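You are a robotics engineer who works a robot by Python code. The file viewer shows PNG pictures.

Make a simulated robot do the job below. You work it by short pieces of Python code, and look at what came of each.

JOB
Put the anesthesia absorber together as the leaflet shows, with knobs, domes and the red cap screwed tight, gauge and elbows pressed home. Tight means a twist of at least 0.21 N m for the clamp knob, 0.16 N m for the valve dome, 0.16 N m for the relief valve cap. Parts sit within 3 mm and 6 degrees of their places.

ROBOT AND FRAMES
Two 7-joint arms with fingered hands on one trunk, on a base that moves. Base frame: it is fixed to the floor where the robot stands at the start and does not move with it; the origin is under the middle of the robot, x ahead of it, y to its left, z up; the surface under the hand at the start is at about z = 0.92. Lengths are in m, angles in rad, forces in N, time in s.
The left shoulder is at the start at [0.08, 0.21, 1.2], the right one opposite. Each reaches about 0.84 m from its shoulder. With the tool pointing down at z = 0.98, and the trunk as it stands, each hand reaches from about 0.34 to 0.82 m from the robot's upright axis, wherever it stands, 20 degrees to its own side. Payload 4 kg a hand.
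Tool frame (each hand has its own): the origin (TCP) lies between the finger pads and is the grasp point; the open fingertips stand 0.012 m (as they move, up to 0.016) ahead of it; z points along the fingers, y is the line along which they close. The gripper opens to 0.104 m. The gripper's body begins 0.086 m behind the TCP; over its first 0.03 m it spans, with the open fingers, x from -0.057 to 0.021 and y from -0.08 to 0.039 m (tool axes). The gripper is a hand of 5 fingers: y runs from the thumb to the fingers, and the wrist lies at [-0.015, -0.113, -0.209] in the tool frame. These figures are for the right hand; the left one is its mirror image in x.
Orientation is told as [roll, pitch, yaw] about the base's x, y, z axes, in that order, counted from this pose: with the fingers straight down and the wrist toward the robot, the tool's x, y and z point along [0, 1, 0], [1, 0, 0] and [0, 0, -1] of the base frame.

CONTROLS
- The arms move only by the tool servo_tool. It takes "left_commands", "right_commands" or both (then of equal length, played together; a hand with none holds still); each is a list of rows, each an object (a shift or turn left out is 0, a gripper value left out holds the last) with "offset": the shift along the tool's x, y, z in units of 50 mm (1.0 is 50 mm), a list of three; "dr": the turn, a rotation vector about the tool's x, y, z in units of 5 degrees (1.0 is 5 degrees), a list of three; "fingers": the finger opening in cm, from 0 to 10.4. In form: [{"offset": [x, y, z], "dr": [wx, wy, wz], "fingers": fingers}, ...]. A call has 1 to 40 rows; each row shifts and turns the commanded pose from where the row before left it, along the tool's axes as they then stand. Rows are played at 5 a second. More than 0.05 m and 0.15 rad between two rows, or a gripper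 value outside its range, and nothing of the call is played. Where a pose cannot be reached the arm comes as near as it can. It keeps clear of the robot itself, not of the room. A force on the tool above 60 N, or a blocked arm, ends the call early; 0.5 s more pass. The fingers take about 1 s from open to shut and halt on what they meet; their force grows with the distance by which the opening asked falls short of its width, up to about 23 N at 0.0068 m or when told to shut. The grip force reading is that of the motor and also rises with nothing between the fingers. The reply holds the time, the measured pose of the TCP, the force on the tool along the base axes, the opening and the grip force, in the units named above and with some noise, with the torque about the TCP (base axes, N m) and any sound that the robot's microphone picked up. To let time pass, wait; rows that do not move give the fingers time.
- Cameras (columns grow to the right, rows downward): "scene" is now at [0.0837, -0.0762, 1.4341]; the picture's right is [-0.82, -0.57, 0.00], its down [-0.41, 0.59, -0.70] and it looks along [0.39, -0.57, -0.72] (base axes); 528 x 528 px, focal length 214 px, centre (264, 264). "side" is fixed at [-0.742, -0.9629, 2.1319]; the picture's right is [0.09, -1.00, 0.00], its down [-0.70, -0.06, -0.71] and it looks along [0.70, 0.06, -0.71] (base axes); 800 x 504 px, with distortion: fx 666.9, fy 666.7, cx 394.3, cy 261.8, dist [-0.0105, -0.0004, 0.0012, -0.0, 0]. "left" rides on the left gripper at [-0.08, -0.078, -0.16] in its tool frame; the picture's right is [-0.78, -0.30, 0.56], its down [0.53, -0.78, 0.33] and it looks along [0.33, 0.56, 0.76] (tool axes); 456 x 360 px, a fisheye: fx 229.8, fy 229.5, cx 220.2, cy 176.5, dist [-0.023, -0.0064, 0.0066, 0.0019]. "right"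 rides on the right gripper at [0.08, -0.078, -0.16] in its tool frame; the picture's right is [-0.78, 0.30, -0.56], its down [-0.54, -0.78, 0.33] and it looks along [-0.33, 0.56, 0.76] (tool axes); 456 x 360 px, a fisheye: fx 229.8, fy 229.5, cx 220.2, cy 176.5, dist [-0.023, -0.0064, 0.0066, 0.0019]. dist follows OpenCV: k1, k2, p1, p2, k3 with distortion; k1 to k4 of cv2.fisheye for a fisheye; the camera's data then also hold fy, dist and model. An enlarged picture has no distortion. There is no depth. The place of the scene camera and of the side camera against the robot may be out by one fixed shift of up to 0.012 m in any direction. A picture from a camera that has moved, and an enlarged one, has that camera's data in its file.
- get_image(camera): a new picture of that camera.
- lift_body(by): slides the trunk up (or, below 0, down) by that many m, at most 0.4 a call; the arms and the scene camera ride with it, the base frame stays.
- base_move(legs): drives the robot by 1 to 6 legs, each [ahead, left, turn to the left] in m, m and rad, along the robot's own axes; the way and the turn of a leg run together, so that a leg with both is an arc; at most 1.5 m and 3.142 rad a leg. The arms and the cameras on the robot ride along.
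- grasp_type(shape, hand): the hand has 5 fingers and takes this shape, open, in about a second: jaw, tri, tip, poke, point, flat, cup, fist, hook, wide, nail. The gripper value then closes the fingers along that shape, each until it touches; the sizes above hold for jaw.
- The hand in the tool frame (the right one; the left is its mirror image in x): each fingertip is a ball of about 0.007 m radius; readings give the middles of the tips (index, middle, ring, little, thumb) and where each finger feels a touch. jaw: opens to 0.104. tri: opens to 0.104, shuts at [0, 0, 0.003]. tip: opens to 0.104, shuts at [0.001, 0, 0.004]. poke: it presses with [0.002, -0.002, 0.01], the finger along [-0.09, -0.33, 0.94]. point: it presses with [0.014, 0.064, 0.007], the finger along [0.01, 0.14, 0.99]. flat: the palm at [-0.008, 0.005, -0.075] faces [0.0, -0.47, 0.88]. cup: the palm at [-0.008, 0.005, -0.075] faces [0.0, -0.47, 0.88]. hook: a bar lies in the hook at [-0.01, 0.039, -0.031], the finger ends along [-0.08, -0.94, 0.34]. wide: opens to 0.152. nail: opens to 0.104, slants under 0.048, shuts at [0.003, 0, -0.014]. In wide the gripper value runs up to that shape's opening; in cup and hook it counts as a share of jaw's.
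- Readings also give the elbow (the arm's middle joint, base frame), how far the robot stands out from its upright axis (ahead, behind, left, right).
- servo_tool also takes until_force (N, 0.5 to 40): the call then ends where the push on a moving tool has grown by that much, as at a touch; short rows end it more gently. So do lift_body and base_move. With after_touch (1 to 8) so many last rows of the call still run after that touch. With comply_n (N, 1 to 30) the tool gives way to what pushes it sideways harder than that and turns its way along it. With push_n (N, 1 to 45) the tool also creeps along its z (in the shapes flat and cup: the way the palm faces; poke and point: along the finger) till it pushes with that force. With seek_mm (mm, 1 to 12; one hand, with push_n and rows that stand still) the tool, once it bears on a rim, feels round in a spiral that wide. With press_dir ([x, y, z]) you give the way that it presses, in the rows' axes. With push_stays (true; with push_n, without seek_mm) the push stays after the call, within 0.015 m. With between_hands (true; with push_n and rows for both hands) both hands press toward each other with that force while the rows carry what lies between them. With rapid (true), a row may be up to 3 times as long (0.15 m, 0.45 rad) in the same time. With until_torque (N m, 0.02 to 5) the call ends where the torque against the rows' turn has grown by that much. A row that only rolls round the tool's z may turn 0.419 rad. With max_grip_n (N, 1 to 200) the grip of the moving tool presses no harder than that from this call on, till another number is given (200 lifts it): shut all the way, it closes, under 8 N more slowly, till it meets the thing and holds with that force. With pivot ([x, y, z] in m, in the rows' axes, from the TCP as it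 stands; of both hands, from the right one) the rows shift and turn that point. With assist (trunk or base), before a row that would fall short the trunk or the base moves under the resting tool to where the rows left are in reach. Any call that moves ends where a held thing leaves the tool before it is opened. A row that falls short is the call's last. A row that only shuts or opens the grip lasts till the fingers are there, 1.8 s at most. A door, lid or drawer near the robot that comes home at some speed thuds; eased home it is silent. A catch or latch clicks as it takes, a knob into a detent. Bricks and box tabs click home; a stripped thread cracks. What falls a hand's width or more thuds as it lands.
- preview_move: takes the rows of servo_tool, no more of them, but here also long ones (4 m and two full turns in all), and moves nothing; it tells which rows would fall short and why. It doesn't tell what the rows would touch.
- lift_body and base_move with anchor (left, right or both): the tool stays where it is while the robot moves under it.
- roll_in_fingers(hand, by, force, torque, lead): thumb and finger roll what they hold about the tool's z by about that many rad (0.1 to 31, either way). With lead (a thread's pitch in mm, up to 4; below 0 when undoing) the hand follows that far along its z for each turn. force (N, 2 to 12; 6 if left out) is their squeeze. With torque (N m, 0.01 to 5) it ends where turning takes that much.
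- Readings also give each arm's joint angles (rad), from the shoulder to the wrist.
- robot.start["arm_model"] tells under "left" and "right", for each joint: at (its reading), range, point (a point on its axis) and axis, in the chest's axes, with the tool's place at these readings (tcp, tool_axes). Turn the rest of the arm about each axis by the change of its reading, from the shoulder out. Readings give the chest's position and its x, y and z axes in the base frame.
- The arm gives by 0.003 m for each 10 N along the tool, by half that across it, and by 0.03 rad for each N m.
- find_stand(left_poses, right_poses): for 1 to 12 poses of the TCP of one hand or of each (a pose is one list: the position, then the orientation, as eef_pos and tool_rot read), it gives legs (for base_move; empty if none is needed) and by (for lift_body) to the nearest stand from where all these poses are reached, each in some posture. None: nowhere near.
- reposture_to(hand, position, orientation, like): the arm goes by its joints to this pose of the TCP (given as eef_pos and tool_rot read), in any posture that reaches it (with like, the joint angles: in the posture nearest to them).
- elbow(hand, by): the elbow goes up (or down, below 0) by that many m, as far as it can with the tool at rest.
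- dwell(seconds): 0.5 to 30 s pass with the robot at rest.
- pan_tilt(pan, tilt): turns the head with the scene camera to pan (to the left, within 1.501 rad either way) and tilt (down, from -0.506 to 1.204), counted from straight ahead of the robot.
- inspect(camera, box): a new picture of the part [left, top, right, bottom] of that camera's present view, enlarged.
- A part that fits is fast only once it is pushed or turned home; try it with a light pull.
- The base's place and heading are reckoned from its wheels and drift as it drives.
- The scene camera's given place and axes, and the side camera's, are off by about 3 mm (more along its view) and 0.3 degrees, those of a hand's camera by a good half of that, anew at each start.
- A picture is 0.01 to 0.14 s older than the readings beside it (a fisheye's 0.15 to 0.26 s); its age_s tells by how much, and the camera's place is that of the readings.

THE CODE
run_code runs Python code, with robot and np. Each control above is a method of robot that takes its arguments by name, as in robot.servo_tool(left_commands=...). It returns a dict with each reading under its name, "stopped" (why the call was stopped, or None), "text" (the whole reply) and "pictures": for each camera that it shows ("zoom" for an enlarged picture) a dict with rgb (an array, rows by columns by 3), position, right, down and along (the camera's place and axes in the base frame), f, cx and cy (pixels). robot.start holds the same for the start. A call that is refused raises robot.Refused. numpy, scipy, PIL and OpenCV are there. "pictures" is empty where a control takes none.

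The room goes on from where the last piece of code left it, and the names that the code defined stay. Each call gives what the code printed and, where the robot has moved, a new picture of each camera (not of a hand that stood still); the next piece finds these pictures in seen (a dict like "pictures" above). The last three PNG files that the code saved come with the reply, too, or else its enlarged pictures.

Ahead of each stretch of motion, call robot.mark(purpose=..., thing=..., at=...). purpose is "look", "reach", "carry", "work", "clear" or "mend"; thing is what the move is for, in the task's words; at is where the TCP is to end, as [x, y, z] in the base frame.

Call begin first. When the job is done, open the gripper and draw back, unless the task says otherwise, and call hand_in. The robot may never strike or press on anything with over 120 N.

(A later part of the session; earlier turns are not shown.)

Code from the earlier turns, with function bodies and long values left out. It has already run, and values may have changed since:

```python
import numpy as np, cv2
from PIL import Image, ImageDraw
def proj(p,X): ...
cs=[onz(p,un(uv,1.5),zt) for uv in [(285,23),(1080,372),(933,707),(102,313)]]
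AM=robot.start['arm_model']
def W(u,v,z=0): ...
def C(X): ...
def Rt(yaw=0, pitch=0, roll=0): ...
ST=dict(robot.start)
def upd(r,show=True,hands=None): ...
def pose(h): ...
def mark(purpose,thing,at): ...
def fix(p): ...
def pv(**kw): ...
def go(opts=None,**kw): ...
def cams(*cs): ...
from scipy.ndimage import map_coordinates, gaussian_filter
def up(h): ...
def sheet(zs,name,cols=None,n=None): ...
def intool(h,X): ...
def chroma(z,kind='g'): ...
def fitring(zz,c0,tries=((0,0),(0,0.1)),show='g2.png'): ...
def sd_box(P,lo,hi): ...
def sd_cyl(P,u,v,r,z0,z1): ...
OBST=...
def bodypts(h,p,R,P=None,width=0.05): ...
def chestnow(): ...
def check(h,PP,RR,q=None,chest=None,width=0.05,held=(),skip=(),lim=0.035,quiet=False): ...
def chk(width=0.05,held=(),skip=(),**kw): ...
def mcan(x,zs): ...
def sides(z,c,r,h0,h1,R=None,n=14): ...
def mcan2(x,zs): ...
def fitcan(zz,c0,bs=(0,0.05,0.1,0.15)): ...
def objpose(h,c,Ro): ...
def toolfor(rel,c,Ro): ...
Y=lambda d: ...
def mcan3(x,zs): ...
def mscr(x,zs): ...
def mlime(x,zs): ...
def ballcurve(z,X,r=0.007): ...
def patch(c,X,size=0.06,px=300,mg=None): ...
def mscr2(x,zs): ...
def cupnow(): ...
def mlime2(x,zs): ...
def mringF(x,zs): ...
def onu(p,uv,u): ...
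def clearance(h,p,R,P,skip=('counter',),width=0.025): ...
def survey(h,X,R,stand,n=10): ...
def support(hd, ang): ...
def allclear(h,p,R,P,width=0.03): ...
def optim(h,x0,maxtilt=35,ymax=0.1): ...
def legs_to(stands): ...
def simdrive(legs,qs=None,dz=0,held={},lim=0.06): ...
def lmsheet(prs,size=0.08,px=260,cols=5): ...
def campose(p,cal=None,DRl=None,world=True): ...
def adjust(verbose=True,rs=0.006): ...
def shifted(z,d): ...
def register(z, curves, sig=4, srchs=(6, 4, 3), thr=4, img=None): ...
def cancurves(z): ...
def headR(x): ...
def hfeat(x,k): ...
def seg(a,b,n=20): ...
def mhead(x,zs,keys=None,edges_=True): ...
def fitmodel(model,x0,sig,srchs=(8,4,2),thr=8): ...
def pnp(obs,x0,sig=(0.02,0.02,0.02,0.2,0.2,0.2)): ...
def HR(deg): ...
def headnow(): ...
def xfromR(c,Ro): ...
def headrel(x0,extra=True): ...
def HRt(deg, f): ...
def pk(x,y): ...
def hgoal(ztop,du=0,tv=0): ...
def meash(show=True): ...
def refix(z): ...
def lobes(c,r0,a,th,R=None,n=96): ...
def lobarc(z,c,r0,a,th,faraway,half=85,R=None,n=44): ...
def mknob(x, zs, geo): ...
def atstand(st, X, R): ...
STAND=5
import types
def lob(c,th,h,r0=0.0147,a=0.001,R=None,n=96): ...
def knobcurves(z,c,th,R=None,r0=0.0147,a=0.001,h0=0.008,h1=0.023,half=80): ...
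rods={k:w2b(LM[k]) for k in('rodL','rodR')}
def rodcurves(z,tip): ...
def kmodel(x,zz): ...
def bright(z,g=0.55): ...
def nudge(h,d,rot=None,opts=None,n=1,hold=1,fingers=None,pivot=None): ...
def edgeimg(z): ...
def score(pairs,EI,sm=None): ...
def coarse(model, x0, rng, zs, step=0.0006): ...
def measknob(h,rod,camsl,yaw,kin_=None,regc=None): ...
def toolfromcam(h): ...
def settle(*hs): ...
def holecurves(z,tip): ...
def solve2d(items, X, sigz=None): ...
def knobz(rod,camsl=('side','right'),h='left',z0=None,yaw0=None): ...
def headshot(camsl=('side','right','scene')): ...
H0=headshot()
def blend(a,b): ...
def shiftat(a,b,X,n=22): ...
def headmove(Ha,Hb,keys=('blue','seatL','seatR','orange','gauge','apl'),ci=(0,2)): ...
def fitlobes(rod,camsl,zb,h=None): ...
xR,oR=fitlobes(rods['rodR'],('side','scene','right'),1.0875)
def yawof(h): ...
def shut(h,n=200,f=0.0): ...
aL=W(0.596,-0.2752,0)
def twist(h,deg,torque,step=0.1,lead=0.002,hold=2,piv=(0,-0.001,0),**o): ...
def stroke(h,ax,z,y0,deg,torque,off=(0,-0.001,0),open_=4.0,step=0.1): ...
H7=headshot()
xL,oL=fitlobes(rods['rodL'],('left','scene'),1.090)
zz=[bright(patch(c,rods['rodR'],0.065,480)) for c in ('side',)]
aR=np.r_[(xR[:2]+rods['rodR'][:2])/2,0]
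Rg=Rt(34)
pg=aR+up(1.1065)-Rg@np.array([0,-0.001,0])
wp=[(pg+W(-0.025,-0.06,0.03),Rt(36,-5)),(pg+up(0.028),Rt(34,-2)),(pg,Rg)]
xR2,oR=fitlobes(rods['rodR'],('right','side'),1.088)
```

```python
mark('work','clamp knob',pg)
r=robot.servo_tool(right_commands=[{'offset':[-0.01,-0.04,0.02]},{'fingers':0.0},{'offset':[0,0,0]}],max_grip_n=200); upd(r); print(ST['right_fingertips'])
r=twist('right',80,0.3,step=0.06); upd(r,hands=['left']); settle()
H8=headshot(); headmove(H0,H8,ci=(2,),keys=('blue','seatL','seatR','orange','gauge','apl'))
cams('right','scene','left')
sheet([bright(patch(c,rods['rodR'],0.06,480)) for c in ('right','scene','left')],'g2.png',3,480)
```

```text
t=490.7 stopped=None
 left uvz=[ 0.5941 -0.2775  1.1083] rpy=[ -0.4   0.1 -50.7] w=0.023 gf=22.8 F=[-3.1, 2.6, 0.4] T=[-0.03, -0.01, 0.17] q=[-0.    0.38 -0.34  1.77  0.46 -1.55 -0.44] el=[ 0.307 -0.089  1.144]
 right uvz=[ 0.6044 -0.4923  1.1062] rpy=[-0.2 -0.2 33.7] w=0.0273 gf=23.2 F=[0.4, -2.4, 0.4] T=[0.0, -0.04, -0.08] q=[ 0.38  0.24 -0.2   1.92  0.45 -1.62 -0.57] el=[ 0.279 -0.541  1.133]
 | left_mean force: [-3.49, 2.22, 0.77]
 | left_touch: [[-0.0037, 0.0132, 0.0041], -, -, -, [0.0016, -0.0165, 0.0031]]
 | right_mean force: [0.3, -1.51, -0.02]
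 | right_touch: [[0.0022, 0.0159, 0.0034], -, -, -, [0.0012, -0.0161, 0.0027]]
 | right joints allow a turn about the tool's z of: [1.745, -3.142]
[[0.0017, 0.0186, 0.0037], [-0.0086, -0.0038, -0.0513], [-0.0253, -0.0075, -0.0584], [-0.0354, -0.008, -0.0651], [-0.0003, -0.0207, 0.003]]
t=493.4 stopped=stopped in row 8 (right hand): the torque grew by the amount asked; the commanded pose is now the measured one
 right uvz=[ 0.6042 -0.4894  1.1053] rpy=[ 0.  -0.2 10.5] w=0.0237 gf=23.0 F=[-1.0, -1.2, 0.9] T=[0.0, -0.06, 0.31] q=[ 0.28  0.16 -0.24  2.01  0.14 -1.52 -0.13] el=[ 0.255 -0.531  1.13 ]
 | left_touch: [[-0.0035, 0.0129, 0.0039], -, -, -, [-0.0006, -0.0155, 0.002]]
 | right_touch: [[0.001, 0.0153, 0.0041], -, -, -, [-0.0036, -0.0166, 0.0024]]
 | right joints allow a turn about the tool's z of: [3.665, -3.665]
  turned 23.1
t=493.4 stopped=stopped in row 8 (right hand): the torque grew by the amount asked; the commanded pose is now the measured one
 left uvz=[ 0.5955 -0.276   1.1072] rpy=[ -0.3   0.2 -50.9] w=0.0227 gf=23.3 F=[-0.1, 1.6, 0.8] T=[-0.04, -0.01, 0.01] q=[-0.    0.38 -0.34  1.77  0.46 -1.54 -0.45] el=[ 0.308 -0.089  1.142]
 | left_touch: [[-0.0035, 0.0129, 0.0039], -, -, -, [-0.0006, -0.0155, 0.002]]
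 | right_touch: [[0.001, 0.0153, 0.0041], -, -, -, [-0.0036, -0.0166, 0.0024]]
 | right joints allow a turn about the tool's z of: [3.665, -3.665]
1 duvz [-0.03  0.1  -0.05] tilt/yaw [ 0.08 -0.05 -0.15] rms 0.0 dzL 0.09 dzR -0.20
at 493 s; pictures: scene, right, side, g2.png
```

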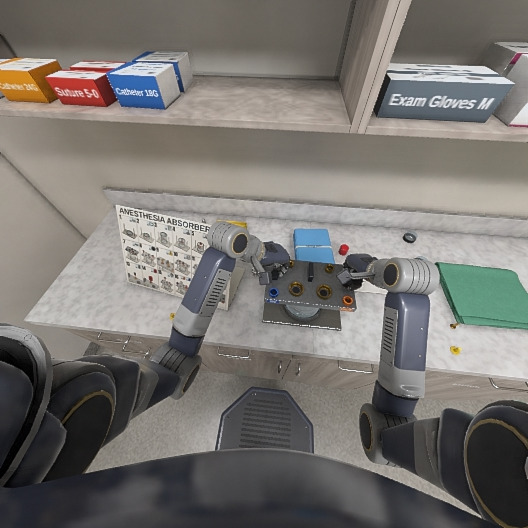

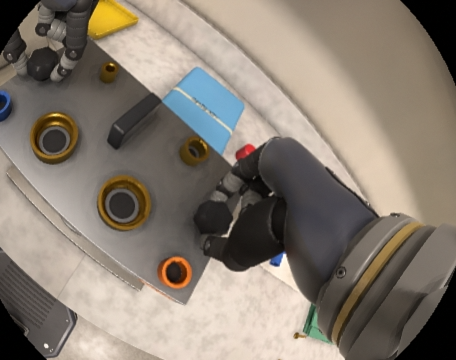

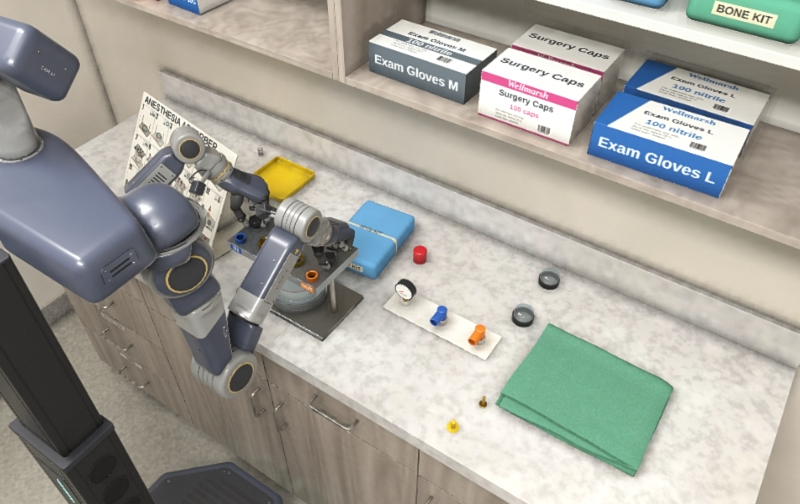

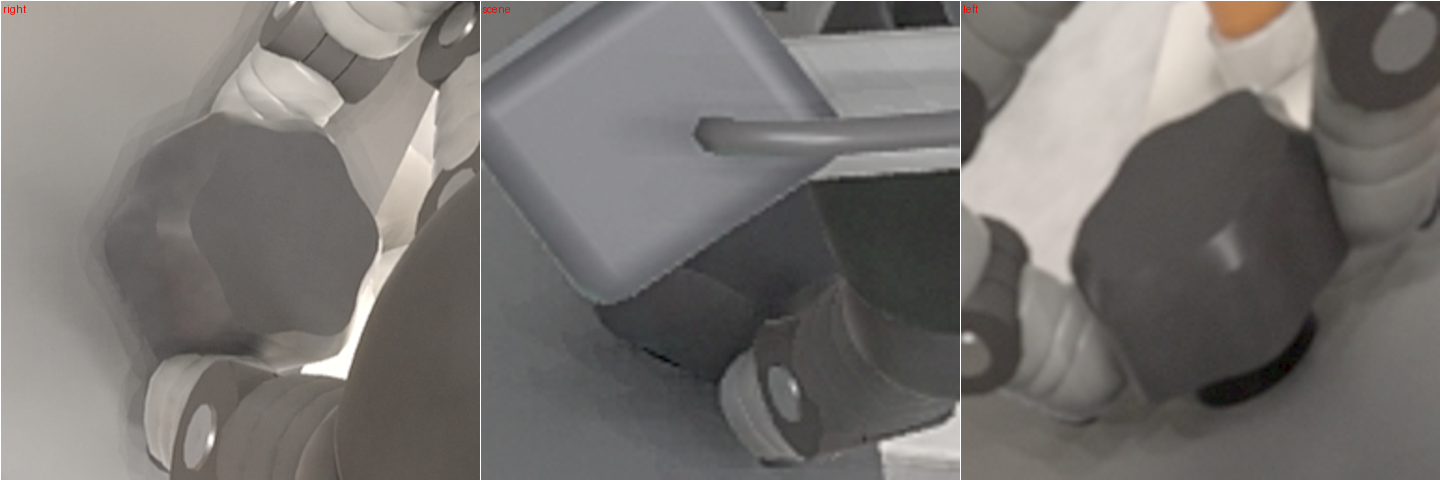

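```python
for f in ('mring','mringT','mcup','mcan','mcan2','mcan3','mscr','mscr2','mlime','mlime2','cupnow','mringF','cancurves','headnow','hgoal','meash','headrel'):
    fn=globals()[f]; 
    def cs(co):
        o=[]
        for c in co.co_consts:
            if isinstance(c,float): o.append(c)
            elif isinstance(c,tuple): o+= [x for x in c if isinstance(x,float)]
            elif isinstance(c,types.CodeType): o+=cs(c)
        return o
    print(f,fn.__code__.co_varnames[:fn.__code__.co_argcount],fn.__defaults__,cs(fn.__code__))
print({k:cs(v.__code__) for k,v in OBST.items()})
for k,v in list(globals().items()):
    if isinstance(v,np.ndarray) and v.ndim==1 and 3<=v.size<=12 and v.dtype==float and 0.9<v[2]<1.12: print(k,np.r_[C(v[:3]),v[3:]].round(4))
```

```text
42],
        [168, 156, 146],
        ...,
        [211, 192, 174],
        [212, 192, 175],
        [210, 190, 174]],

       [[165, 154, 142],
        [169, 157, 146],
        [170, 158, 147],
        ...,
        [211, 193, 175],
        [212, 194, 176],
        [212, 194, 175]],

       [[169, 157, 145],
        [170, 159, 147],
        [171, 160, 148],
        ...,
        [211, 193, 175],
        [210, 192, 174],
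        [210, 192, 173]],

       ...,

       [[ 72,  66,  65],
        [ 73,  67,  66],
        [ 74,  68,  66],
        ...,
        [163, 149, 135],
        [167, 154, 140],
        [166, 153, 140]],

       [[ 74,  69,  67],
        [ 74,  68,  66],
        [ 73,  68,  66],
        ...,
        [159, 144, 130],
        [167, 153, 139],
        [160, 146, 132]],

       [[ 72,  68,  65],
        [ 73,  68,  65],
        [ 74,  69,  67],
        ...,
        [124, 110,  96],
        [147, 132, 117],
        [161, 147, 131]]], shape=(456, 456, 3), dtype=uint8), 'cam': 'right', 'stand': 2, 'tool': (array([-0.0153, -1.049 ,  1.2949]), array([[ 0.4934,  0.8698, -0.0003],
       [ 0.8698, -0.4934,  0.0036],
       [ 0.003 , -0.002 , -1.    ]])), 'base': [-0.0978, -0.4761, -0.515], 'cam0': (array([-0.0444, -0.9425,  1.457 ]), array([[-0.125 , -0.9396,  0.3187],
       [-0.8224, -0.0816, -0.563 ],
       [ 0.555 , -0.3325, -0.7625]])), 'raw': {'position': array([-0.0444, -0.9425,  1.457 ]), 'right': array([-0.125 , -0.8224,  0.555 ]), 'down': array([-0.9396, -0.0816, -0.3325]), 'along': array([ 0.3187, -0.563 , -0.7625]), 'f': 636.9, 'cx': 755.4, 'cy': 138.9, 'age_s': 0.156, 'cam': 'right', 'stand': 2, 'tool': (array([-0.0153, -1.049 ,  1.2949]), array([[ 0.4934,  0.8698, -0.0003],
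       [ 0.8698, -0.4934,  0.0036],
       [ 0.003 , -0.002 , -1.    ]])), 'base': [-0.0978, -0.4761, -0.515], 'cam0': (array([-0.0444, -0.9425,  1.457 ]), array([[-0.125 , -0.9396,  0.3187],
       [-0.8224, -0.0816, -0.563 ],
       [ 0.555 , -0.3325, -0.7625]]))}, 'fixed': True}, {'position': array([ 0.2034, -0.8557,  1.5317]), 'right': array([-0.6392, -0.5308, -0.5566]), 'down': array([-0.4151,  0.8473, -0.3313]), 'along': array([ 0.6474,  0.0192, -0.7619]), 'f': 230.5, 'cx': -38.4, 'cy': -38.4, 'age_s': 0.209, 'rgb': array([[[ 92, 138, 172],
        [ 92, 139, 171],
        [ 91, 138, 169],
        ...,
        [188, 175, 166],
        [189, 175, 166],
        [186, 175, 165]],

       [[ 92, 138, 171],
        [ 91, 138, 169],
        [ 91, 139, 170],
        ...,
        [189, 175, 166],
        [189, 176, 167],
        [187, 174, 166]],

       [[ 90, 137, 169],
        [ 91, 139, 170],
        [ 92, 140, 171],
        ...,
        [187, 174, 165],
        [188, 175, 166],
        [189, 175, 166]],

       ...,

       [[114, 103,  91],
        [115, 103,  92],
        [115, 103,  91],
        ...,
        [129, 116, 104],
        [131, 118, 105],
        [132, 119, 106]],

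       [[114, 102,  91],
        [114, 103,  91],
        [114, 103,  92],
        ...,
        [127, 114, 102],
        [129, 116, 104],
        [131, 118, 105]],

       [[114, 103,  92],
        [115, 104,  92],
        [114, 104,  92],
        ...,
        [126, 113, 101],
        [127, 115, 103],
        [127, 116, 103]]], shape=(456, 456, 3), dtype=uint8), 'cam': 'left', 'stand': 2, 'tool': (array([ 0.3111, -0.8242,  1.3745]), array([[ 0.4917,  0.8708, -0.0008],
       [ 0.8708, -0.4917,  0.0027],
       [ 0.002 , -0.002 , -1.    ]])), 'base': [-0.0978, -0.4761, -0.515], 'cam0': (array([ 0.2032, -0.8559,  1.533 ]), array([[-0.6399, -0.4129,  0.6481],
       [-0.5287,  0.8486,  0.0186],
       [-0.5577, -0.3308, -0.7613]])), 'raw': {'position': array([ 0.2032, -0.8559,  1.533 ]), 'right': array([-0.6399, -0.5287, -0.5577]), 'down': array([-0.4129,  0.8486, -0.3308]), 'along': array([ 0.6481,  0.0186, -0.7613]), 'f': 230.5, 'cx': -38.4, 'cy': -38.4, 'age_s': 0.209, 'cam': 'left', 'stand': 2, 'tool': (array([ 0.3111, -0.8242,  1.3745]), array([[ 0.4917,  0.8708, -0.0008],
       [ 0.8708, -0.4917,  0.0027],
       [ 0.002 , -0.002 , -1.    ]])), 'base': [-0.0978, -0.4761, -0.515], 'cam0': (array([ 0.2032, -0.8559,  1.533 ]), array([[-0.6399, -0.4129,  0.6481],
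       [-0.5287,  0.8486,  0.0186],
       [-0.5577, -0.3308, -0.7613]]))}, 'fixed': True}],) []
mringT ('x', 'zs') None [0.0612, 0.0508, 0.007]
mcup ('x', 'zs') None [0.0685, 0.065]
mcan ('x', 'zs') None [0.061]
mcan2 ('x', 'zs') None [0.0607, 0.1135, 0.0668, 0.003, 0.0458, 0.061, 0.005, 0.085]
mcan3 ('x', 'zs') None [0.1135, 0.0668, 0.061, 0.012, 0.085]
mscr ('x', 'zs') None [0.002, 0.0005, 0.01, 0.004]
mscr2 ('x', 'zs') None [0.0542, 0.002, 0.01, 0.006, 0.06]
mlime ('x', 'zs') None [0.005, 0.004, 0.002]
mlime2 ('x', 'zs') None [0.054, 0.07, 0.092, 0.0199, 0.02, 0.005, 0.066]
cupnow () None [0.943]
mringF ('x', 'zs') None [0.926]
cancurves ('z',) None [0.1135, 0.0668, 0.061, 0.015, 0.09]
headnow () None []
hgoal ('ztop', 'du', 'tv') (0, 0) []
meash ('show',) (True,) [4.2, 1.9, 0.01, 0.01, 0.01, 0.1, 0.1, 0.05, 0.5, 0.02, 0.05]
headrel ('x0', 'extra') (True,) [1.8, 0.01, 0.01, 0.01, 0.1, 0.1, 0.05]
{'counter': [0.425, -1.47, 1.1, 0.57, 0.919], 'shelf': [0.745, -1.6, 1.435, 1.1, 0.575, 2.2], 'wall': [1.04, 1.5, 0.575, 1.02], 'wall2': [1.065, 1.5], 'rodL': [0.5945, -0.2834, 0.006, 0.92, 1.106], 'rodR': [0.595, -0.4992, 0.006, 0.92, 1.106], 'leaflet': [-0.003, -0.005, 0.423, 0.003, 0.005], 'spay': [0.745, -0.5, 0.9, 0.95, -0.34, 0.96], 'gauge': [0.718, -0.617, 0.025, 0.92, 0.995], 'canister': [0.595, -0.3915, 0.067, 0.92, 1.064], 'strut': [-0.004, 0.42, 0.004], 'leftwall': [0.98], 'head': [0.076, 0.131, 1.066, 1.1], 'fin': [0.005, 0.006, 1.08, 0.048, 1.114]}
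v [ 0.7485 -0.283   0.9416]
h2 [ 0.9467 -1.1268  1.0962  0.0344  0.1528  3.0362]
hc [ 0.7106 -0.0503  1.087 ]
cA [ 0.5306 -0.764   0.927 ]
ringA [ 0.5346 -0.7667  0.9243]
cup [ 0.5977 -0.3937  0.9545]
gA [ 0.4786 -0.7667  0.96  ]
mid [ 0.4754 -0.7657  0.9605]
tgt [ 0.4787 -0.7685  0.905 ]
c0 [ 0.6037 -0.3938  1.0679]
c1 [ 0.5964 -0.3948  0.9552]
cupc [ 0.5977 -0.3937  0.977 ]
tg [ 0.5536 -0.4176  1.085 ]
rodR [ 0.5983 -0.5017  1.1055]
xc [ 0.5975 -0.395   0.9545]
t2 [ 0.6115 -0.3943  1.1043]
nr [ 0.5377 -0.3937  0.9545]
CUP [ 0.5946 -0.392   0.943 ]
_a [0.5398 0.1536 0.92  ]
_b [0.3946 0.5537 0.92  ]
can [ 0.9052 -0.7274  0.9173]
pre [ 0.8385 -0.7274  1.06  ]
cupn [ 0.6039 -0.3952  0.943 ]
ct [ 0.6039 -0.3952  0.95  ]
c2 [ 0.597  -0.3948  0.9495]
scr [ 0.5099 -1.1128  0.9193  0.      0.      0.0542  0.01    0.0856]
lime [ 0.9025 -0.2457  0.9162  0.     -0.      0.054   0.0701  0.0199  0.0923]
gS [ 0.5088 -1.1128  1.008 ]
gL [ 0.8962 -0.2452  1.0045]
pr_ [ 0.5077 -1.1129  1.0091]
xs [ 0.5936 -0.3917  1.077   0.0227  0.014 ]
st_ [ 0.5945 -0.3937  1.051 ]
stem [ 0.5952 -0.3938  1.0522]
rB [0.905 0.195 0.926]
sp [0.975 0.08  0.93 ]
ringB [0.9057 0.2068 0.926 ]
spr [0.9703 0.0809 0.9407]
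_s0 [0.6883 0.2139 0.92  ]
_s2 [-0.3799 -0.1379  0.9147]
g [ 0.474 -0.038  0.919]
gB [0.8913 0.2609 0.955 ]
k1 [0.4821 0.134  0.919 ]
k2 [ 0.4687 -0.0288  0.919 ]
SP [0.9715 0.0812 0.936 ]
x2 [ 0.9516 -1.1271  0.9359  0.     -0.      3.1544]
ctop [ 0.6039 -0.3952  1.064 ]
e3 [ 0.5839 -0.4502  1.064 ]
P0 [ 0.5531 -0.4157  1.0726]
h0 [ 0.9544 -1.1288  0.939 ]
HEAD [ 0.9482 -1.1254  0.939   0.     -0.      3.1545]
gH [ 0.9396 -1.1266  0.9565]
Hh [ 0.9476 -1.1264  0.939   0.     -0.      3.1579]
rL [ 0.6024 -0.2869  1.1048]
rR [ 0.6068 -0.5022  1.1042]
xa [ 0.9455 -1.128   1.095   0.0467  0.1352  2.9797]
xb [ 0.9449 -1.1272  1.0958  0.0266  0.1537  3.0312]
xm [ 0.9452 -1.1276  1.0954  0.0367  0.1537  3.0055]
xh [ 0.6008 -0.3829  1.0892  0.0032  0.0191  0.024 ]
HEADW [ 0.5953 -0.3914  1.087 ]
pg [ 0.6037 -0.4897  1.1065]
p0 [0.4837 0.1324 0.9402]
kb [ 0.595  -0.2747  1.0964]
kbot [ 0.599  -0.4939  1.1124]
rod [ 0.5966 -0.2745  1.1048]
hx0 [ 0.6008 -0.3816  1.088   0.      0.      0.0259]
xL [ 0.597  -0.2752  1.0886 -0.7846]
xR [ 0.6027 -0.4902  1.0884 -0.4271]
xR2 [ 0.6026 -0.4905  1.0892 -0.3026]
at 493 s; pictures: none, as the robot has not moved
```

```python
import json,glob,os
fs=sorted(glob.glob('/workdir/runs/start0/pics/*_zoom.json'),key=lambda s:int(os.path.basename(s).split('_')[0]))
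sel=[]
for f in fs:
    n=int(os.path.basename(f).split('_')[0])
    if n<610: continue
    j=json.load(open(f))
    if n<613: print(j)
    if abs(j['position'][2]-2.13)<0.02: sel.append((n,j))
print([(n,round(j['f']),round(j['cx']),round(j['cy'])) for n,j in sel])
```

```text
{'position': [-0.7418, -0.963, 2.1319], 'right': [0.088, -0.9961, 0.0], 'down': [-0.7046, -0.0623, -0.7069], 'along': [0.7041, 0.0622, -0.7074], 'f': 4007.8, 'cx': 795.7, 'cy': 275.7, 'age_s': 0.11}
{'position': [0.0196, -0.7646, 1.2739], 'right': [0.3655, -0.7189, 0.5913], 'down': [-0.6055, -0.6661, -0.4356], 'along': [0.7069, -0.1987, -0.6787], 'f': 510.3, 'cx': 455.7, 'cy': 598.8, 'age_s': 0.151}
{'position': [0.0196, -0.7646, 1.2739], 'right': [0.3656, -0.7189, 0.5912], 'down': [-0.6055, -0.6661, -0.4356], 'along': [0.7069, -0.1987, -0.6788], 'f': 736.5, 'cx': 308.7, 'cy': 525.4, 'age_s': 0.166}
[(610, 4008, 796, 276), (620, 3992, 1814, 258), (627, 3974, 1231, 497), (630, 4008, 796, 276), (651, 4010, 796, 294), (655, 4010, 796, 294), (662, 4008, 796, 288), (669, 4008, 796, 288), (676, 4008, 796, 288), (681, 4008, 796, 288), (693, 4008, 796, 276), (700, 4008, 796, 276), (708, 4008, 796, 276), (714, 4007, 1018, 360), (723, 4008, 796, 276), (729, 4007, 1018, 360), (738, 4008, 796, 276), (743, 4007, 1018, 360), (760, 4007, 1018, 360), (764, 3974, 1231, 497), (777, 4004, 1240, 510), (787, 3974, 1231, 497), (794, 3974, 1231, 497), (802, 3974, 1231, 497), (807, 4007, 1018, 360), (811, 4008, 796, 276), (813, 4007, 1072, 228), (819, 3974, 1231, 497), (823, 4008, 796, 276), (834, 4007, 1018, 360), (837, 3974, 1231, 497), (839, 4008, 796, 276), (854, 4007, 1018, 360), (861, 4008, 796, 276), (872, 4007, 1018, 360), (879, 4008, 796, 276), (891, 4008, 796, 276), (900, 4007, 1018, 360)]
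at 493 s; pictures: none, as the robot has not moved
```

```python
SJ=dict(sel)
def loadz(n):
    z=dict(SJ[n]); z['rgb']=np.array(Image.open('/workdir/runs/start0/pics/%d_zoom.png'%n).convert('RGB')); z['cam']='side'; z['stand']=STAND; return fix(z)
def warp(z,X,size=0.05,px=380):
    d=np.linalg.norm(np.array(z['position'])-X); n=size*z['f']/d; uv=proj(z,X); s=px/n
    M=np.array([[s,0,px/2-s*uv[0]],[0,s,px/2-s*uv[1]]]); o=dict(z); o['rgb']=cv2.warpAffine(z['rgb'],M,(px,px),flags=cv2.INTER_CUBIC)
    o['f']=z['f']*s; o['cx']=z['cx']*s+M[0,2]; o['cy']=z['cy']*s+M[1,2]; return o
out=[]
for n,k in[(610,'rodR'),(700,'rodR'),(708,'rodR'),(723,'rodR'),(738,'rodR'),(891,'rodR'),(794,'rodL'),(802,'rodL')]:
    z=warp(loadz(n),rods[k]-up(0.008)); zb=bright(z,0.5)
    im=Image.fromarray(zb['rgb']); ImageDraw.Draw(im).text((5,20),str(n),fill=(255,0,0)); zb['rgb']=np.array(im); out.append(zb)
    c=proj(z,rods[k]-up(0.017)); x=int(c[0]); g=gaussian_filter(zb['rgb'][:,x-12:x+12].astype(float).mean((1,2)),1.0); dg=np.gradient(g)
    j=250+np.argmax(dg[250:330]); a,b,c_=dg[j-1:j+2]; y=j+0.5*(a-c_)/(a-2*b+c_)
    print(n,k,'hub edge y %.1f'%y,'px/mm %.2f'%(proj(z,rods[k]-up(0.018))-proj(z,rods[k]-up(0.017)))[1])
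sheet(out,'g2.png',4,380)
```

```text
610 rodR hub edge y 265.3 px/mm 5.37
700 rodR hub edge y 252.1 px/mm 5.37
708 rodR hub edge y 262.5 px/mm 5.37
723 rodR hub edge y 281.0 px/mm 5.37
738 rodR hub edge y 283.7 px/mm 5.37
891 rodR hub edge y 302.6 px/mm 5.37
794 rodL hub edge y 249.1 px/mm 5.77
802 rodL hub edge y 269.5 px/mm 5.77
at 493 s; pictures: g2.png
```

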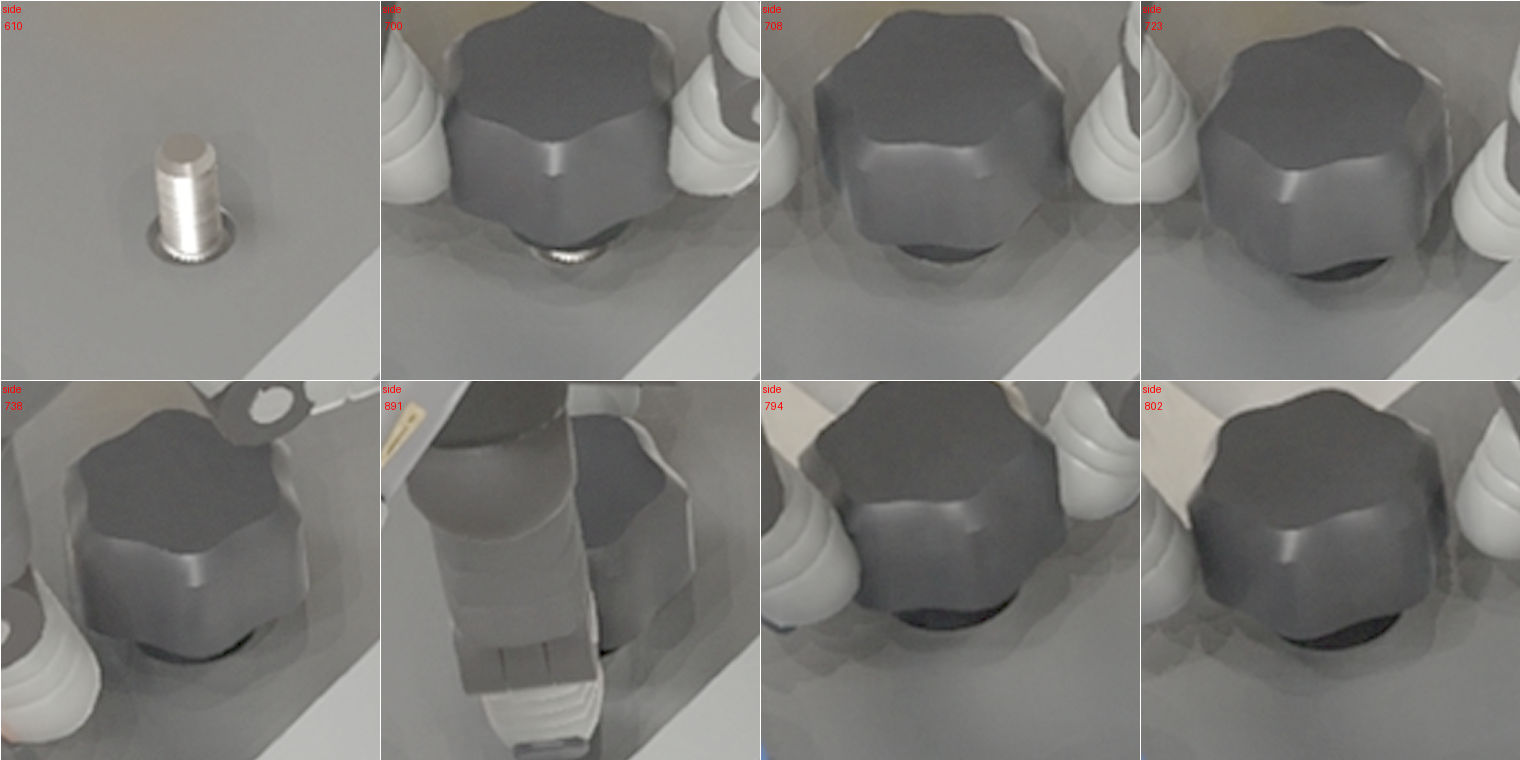

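```python
A_=W(0.546,-0.13,0.919);B_=W(0.615,0.28,0.919);T_=W(0.687,-0.154,1.183)
def leafpt(s,t): return B_+(A_-B_)*s+(T_-A_)*t   # s from the left edge, t from the bottom
res=[]
for f in fs:
    n=int(os.path.basename(f).split('_')[0]); j=json.load(open(f))
    w,h=Image.open(f.replace('.json','.png')).size
    vis=[]
    for name,(s,t) in {'p2':(0.25,0.72),'p4':(0.58,0.72),'p6':(0.9,0.72),'p7':(0.1,0.43),'p8':(0.25,0.43),'p10':(0.58,0.43),'p12':(0.9,0.43),'p13':(0.1,0.15),'fin':(0.75,0.15)}.items():
        X=leafpt(s,t); d=(X-np.array(j['position']))@np.array(j['along'])
        if d<0.05: continue
        uv=proj(j,X)
        if 0<uv[0]<w and 0<uv[1]<h: vis.append((name,round(j['f']/d)))
    if vis: res.append((max(v[1] for v in vis),n,vis))
res.sort(reverse=True)
for r_ in res[:25]: print(r_)
```

```text
(2850, 623, [('p12', 2850), ('fin', 2346)])
(2433, 777, [('p6', 2433), ('p12', 2385), ('fin', 2300)])
(2432, 609, [('p6', 2432), ('p12', 2384), ('fin', 2299)])
(2432, 528, [('p6', 2432), ('p12', 2384), ('fin', 2299)])
(2428, 363, [('p6', 2428)])
(2426, 407, [('p2', 2245), ('p4', 2334), ('p6', 2426), ('p8', 2204), ('p10', 2289)])
(2426, 385, [('p4', 2334), ('p6', 2426), ('p10', 2289)])
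(2415, 837, [('p6', 2415), ('p12', 2368), ('fin', 2283)])
(2415, 819, [('p6', 2415), ('p12', 2368), ('fin', 2283)])
(2415, 802, [('p6', 2415), ('p12', 2368), ('fin', 2283)])
(2415, 794, [('p6', 2415), ('p12', 2368), ('fin', 2283)])
(2415, 787, [('p6', 2415), ('p12', 2368), ('fin', 2283)])
(2415, 764, [('p6', 2415), ('p12', 2368), ('fin', 2283)])
(2415, 627, [('p6', 2415), ('p12', 2368), ('fin', 2283)])
(2415, 48, [('p6', 2415), ('p12', 2368), ('fin', 2283)])
(2411, 418, [('p2', 2231), ('p4', 2319), ('p6', 2411), ('p8', 2191)])
(2411, 359, [('p2', 2231), ('p4', 2319), ('p6', 2411), ('p8', 2190), ('p10', 2275)])
(2408, 622, [('p4', 2329), ('p6', 2408), ('p10', 2207), ('p12', 2278), ('fin', 2135)])
(2368, 277, [('p12', 2368)])
(2360, 4, [('p2', 2360), ('p7', 2298), ('p8', 2247)])
(2298, 7, [('p7', 2298), ('p8', 2247), ('p13', 2194)])
(2294, 399, [('fin', 2294)])
(2293, 620, [('fin', 2293)])
(2289, 396, [('fin', 2289)])
(2274, 379, [('fin', 2274)])
at 493 s; pictures: none, as the robot has not moved
```

```python
mark('mend','clamp knob',pose('right')[0])
p,R=pose('right')
ys=np.linspace(10,100,10); check('right',[aR+up(1.106) for y in ys],[Rt(y) for y in ys],width=0.03,skip=('head','rodR','canister'),lim=0.04)
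r=twist('right',-85,None,step=0.08); settle('right')
print(ST['right_fingertips'])
xR2,oR=fitlobes(rods['rodR'],('right','scene','left'),1.0885)
H8=headshot(('side','right','scene')); 
try: headmove(H0,H8,ci=(0,2))
except Exception as e: print(e)
sheet(oR,'g2.png',3,480)
```

```text
right rows 9 ikerr 0.0000 q_end [ 0.53  0.64 -0.45  1.41  1.   -2.01 -1.45] elbow [ 0.371 -0.604  1.181] q6min -2.01 {}
t=498.0 stopped=None
 right uvz=[ 0.5973 -0.4811  1.1073] rpy=[ 0.3 -0.9 95.5] w=0.0062 gf=22.6 F=[0.1, 20.0, 0.9] T=[-0.01, -0.02, 0.0] q=[ 0.48  0.58 -0.36  1.46  0.94 -2.   -1.39] el=[ 0.362 -0.588  1.171]
 | left_mean force: [-5.38, -3.25, 0.14]
 | left_touch: [[0.0013, 0.0142, 0.0039], -, -, -, [-0.0015, -0.0138, 0.0022]]
 | right_mean force: [0.36, 19.87, 1.05]
 | right_touch: [[0.0019, 0.0063, 0.0023], -, -, -, [0.0055, 0.0065, -0.0057]]
 | right joints allow a turn about the tool's z of: [2.793, -2.094]
  turned -85.0
[[0.0006, 0.0079, 0.0032], [-0.0085, -0.0014, -0.0595], [-0.025, -0.0039, -0.0649], [-0.0374, -0.0056, -0.0717], [0.0102, 0.011, -0.006]]
knob [ 0.6033 -0.4904  1.0877] groove yaw -24.1 [(168, -24), (167, -31), (167, -13), (162, -20), (161, -34)]
4 duvz [ 0.53 -0.24 -0.39] tilt/yaw [ 0.33  0.38 -0.32] rms 0.08 dzL 0.23 dzR -1.01
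at 498 s; pictures: scene, right, side, g2.png
```

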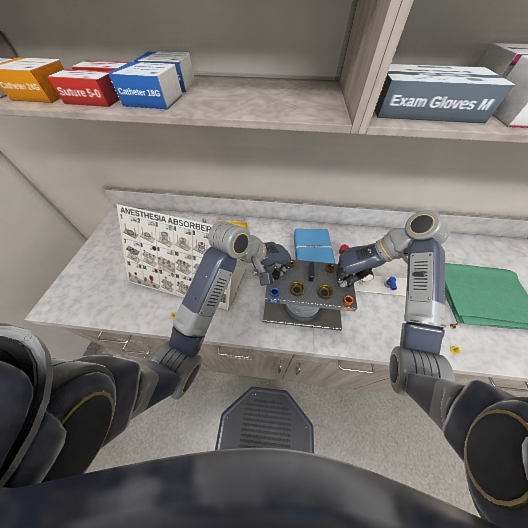

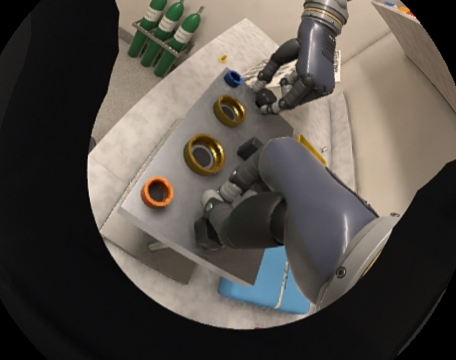

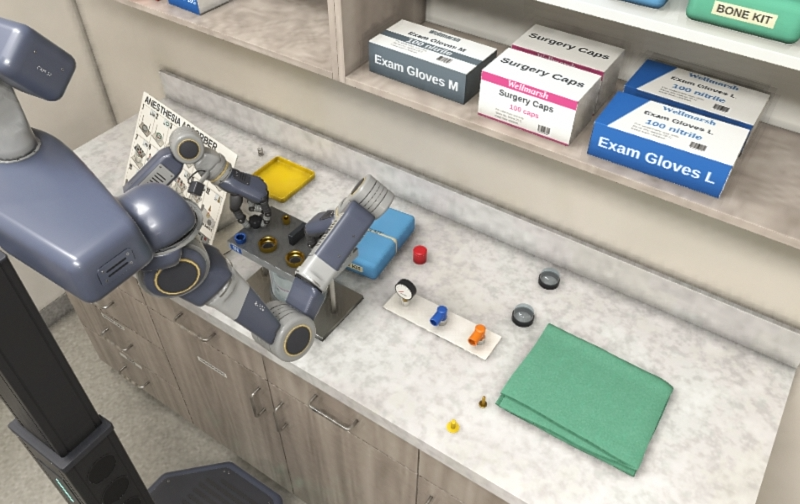

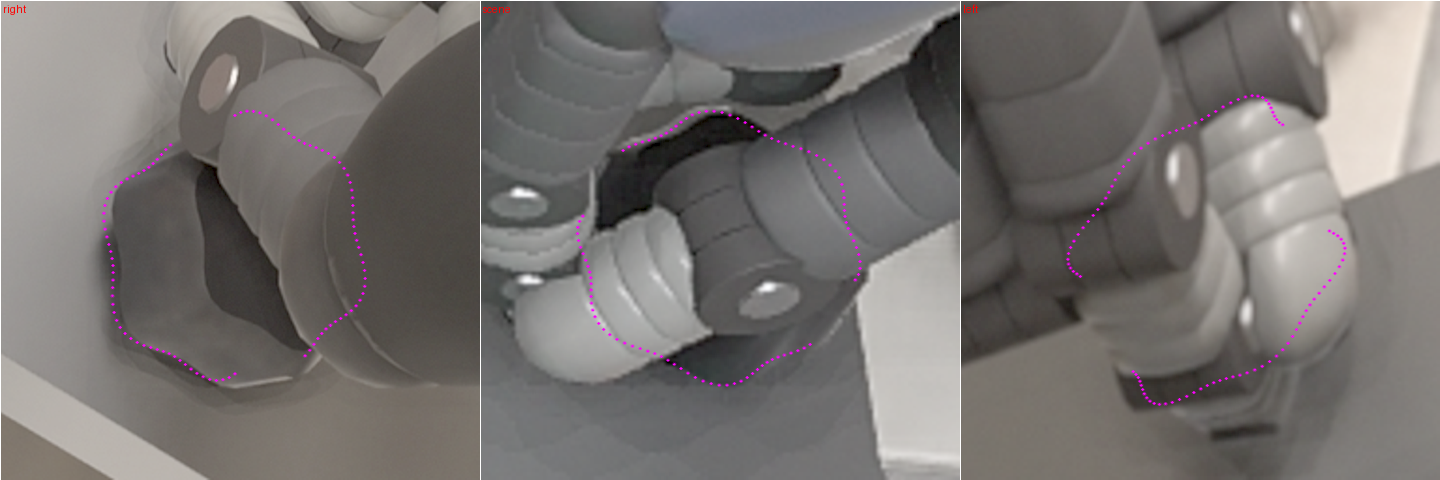

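```python
p,R=pose('right')
mark('mend','clamp knob',p+up(0.022))
rows=[{'offset':[float(a) for a in R.T@up(0.003)/0.05],'fingers':4.4},{'offset':[float(a) for a in R.T@up(0.004)/0.05]},{'offset':[float(a) for a in R.T@up(0.007)/0.05]},{'offset':[float(a) for a in R.T@up(0.008)/0.05]},{'offset':[0,0,0]},{'offset':[0,0,0]}]
r=robot.servo_tool(right_commands=rows); upd(r); settle()
print(ST['right_fingertips'])
xR2,oR=fitlobes(rods['rodR'],('right','scene','left'),1.0885)
H9=headshot(('side','right','scene')); headmove(H0,H9,ci=(0,2)); headmove(H0,H7,ci=(0,),keys=('blue','seatL','seatR','gauge')); headmove(H0,H9,ci=(0,),keys=('blue','seatL','seatR','gauge'))
sheet(oR,'g2.png',3,480)
sheet([blend(a,b) for a,b in zip(H7,H9)],'g3.png',3,520)
```

```text
t=500.4 stopped=None
 left uvz=[ 0.5941 -0.2797  1.1069] rpy=[ -0.6   0.2 -50.9] w=0.0209 gf=23.1 F=[-4.4, 1.3, 0.2] T=[-0.06, 0.0, 0.16] q=[-0.    0.38 -0.34  1.77  0.46 -1.55 -0.44] el=[ 0.304 -0.091  1.146]
 right uvz=[ 0.603  -0.4883  1.1281] rpy=[-0.1 -0.2 94.9] w=0.0449 gf=0.0 F=[0.0, -0.6, -0.6] T=[0.02, 0.04, -0.02] q=[ 0.57  0.66 -0.49  1.48  1.05 -1.98 -1.31] el=[ 0.37  -0.614  1.18 ]
 | left_mean force: [-5.23, 1.87, 0.86]
 | left_touch: [[-0.0015, 0.0116, 0.004], -, -, -, [-0.0008, -0.0161, 0.0028]]
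 | right_mean force: [0.03, 0.08, -0.06]
 | right joints allow a turn about the tool's z of: [2.618, -2.094]
[[-0.0007, 0.0291, 0.0039], [-0.0092, -0.0032, -0.0478], [-0.0258, -0.0068, -0.0548], [-0.0354, -0.0072, -0.0621], [-0.0002, -0.03, 0.0034]]
knob [ 0.6029 -0.4899  1.0887] groove yaw -21.2 [(214, -21), (212, -23), (205, -27), (205, -18), (191, -33)]
5 duvz [ 0.53 -0.28 -0.29] tilt/yaw [ 0.39  0.26 -0.31] rms 0.07 dzL 0.43 dzR -1.02
3 duvz [ 0.47 -0.47 -0.23] tilt/yaw [ 0.36  0.35 -0.41] rms 0.05 dzL 0.45 dzR -0.90
3 duvz [ 0.44 -0.38 -0.17] tilt/yaw [ 0.36  0.27 -0.34] rms 0.05 dzL 0.50 dzR -0.84
at 500 s; pictures: scene, right, side, g2.png, g3.png
```

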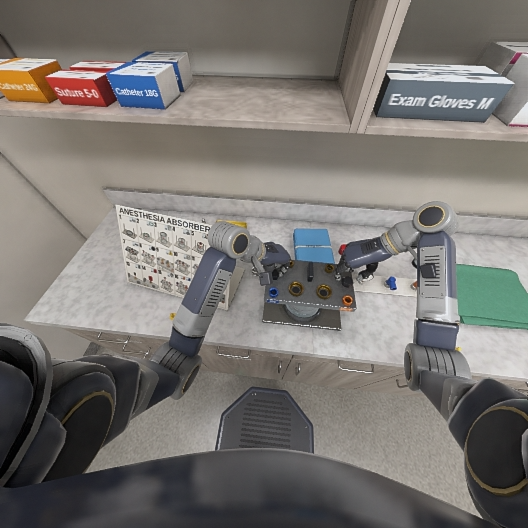

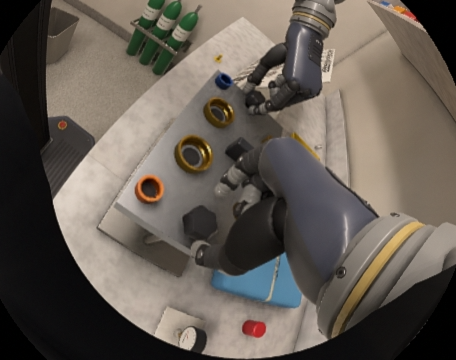

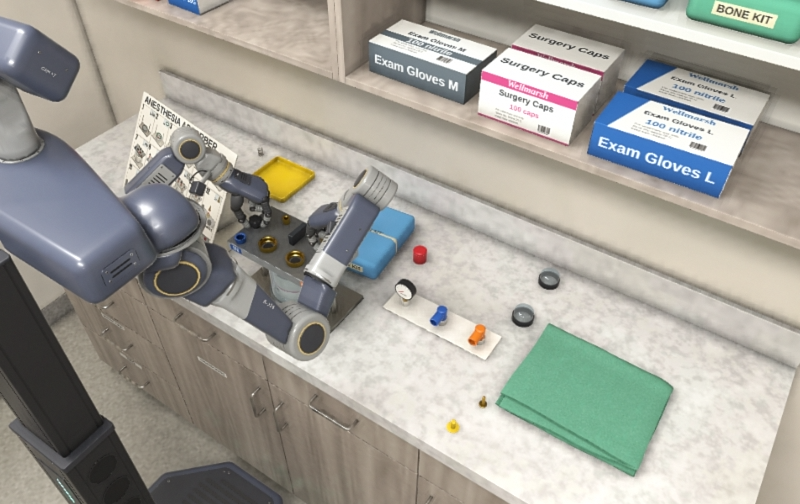

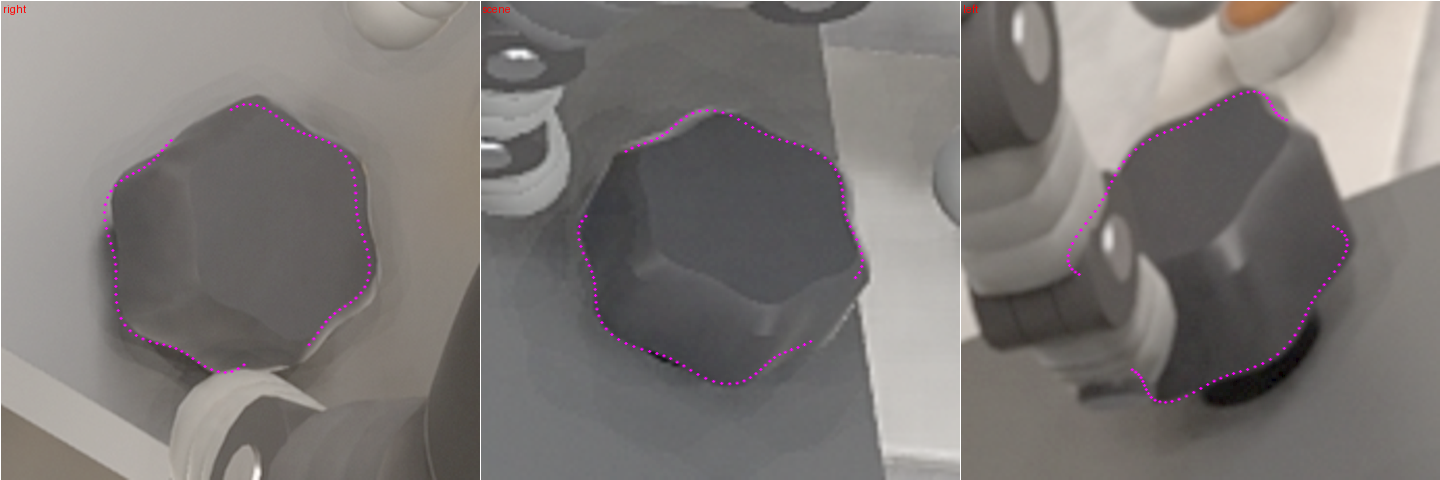

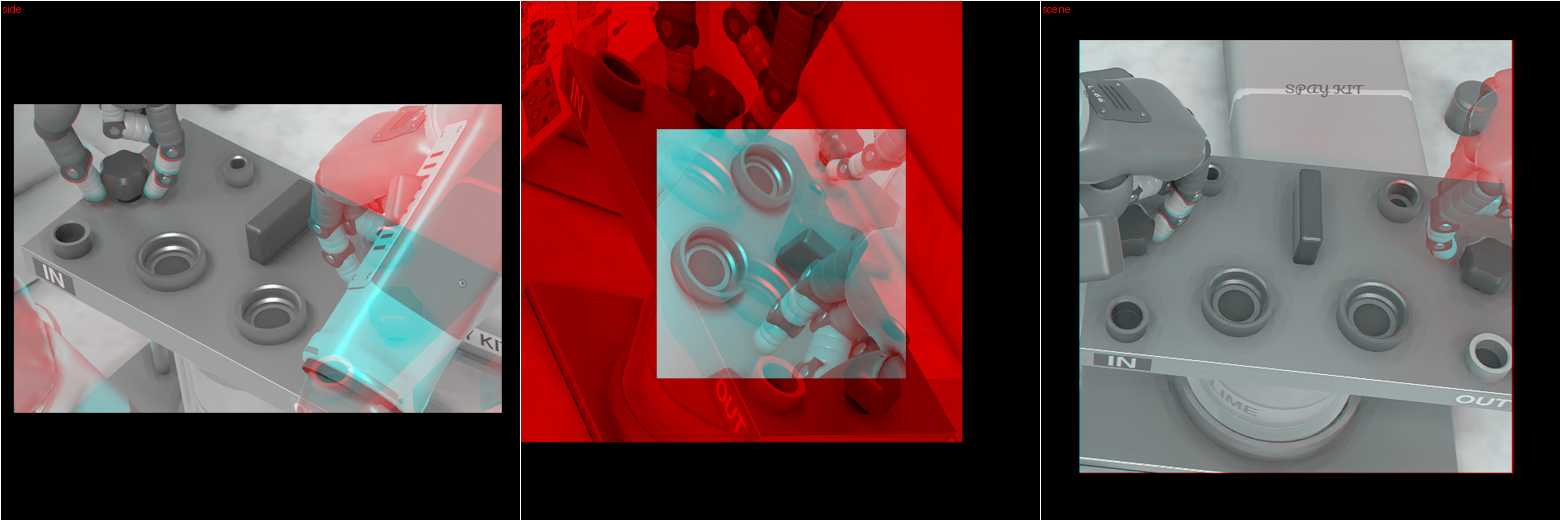

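```python
mark('mend','clamp knob',pose('left')[0])
r=twist('left',-88,None,step=0.1,lead=0.00125,piv=(0.001,-0.002,0)); settle('left'); print(ST['left_fingertips'])
xL,oL=fitlobes(rods['rodL'],('left','scene','right'),1.0895)
H10=headshot(('side','right','scene')); headmove(H0,H10,ci=(0,2))
sheet(oL,'g2.png',3,480)
```

```text
t=504.5 stopped=None
 left uvz=[ 0.6021 -0.2842  1.109 ] rpy=[-1.5 -0.2 36. ] w=0.0 gf=23.1 F=[0.8, -27.0, -0.1] T=[0.03, 0.0, -0.04] q=[-0.44  0.47 -0.37  1.66 -0.49 -1.89  1.19] el=[ 0.324 -0.138  1.153]
 | left_mean force: [1.6, -27.59, 0.13]
 | left_touch: [[-0.0033, 0.004, -0.0081], -, -, -, -]
 | right_mean force: [0.2, -0.15, 0.14]
 | left joints allow a turn about the tool's z of: [4.538, -2.269]
  turned -86.9
[[-0.0071, 0.0002, 0.0029], [0.0092, -0.0041, -0.0484], [0.0241, -0.0076, -0.0572], [0.0362, -0.0077, -0.0645], [-0.0076, -0.0059, 0.0033]]
knob [ 0.5972 -0.2746  1.0902] groove yaw -47.9 [(147, -48), (143, -41), (140, -27), (140, -29), (138, -36)]
4 duvz [-0.02  0.79  0.13] tilt/yaw [ 0.29 -0.09  0.28] rms 0.1 dzL 0.68 dzR -0.43
at 505 s; pictures: scene, right, left, side, g2.png
```

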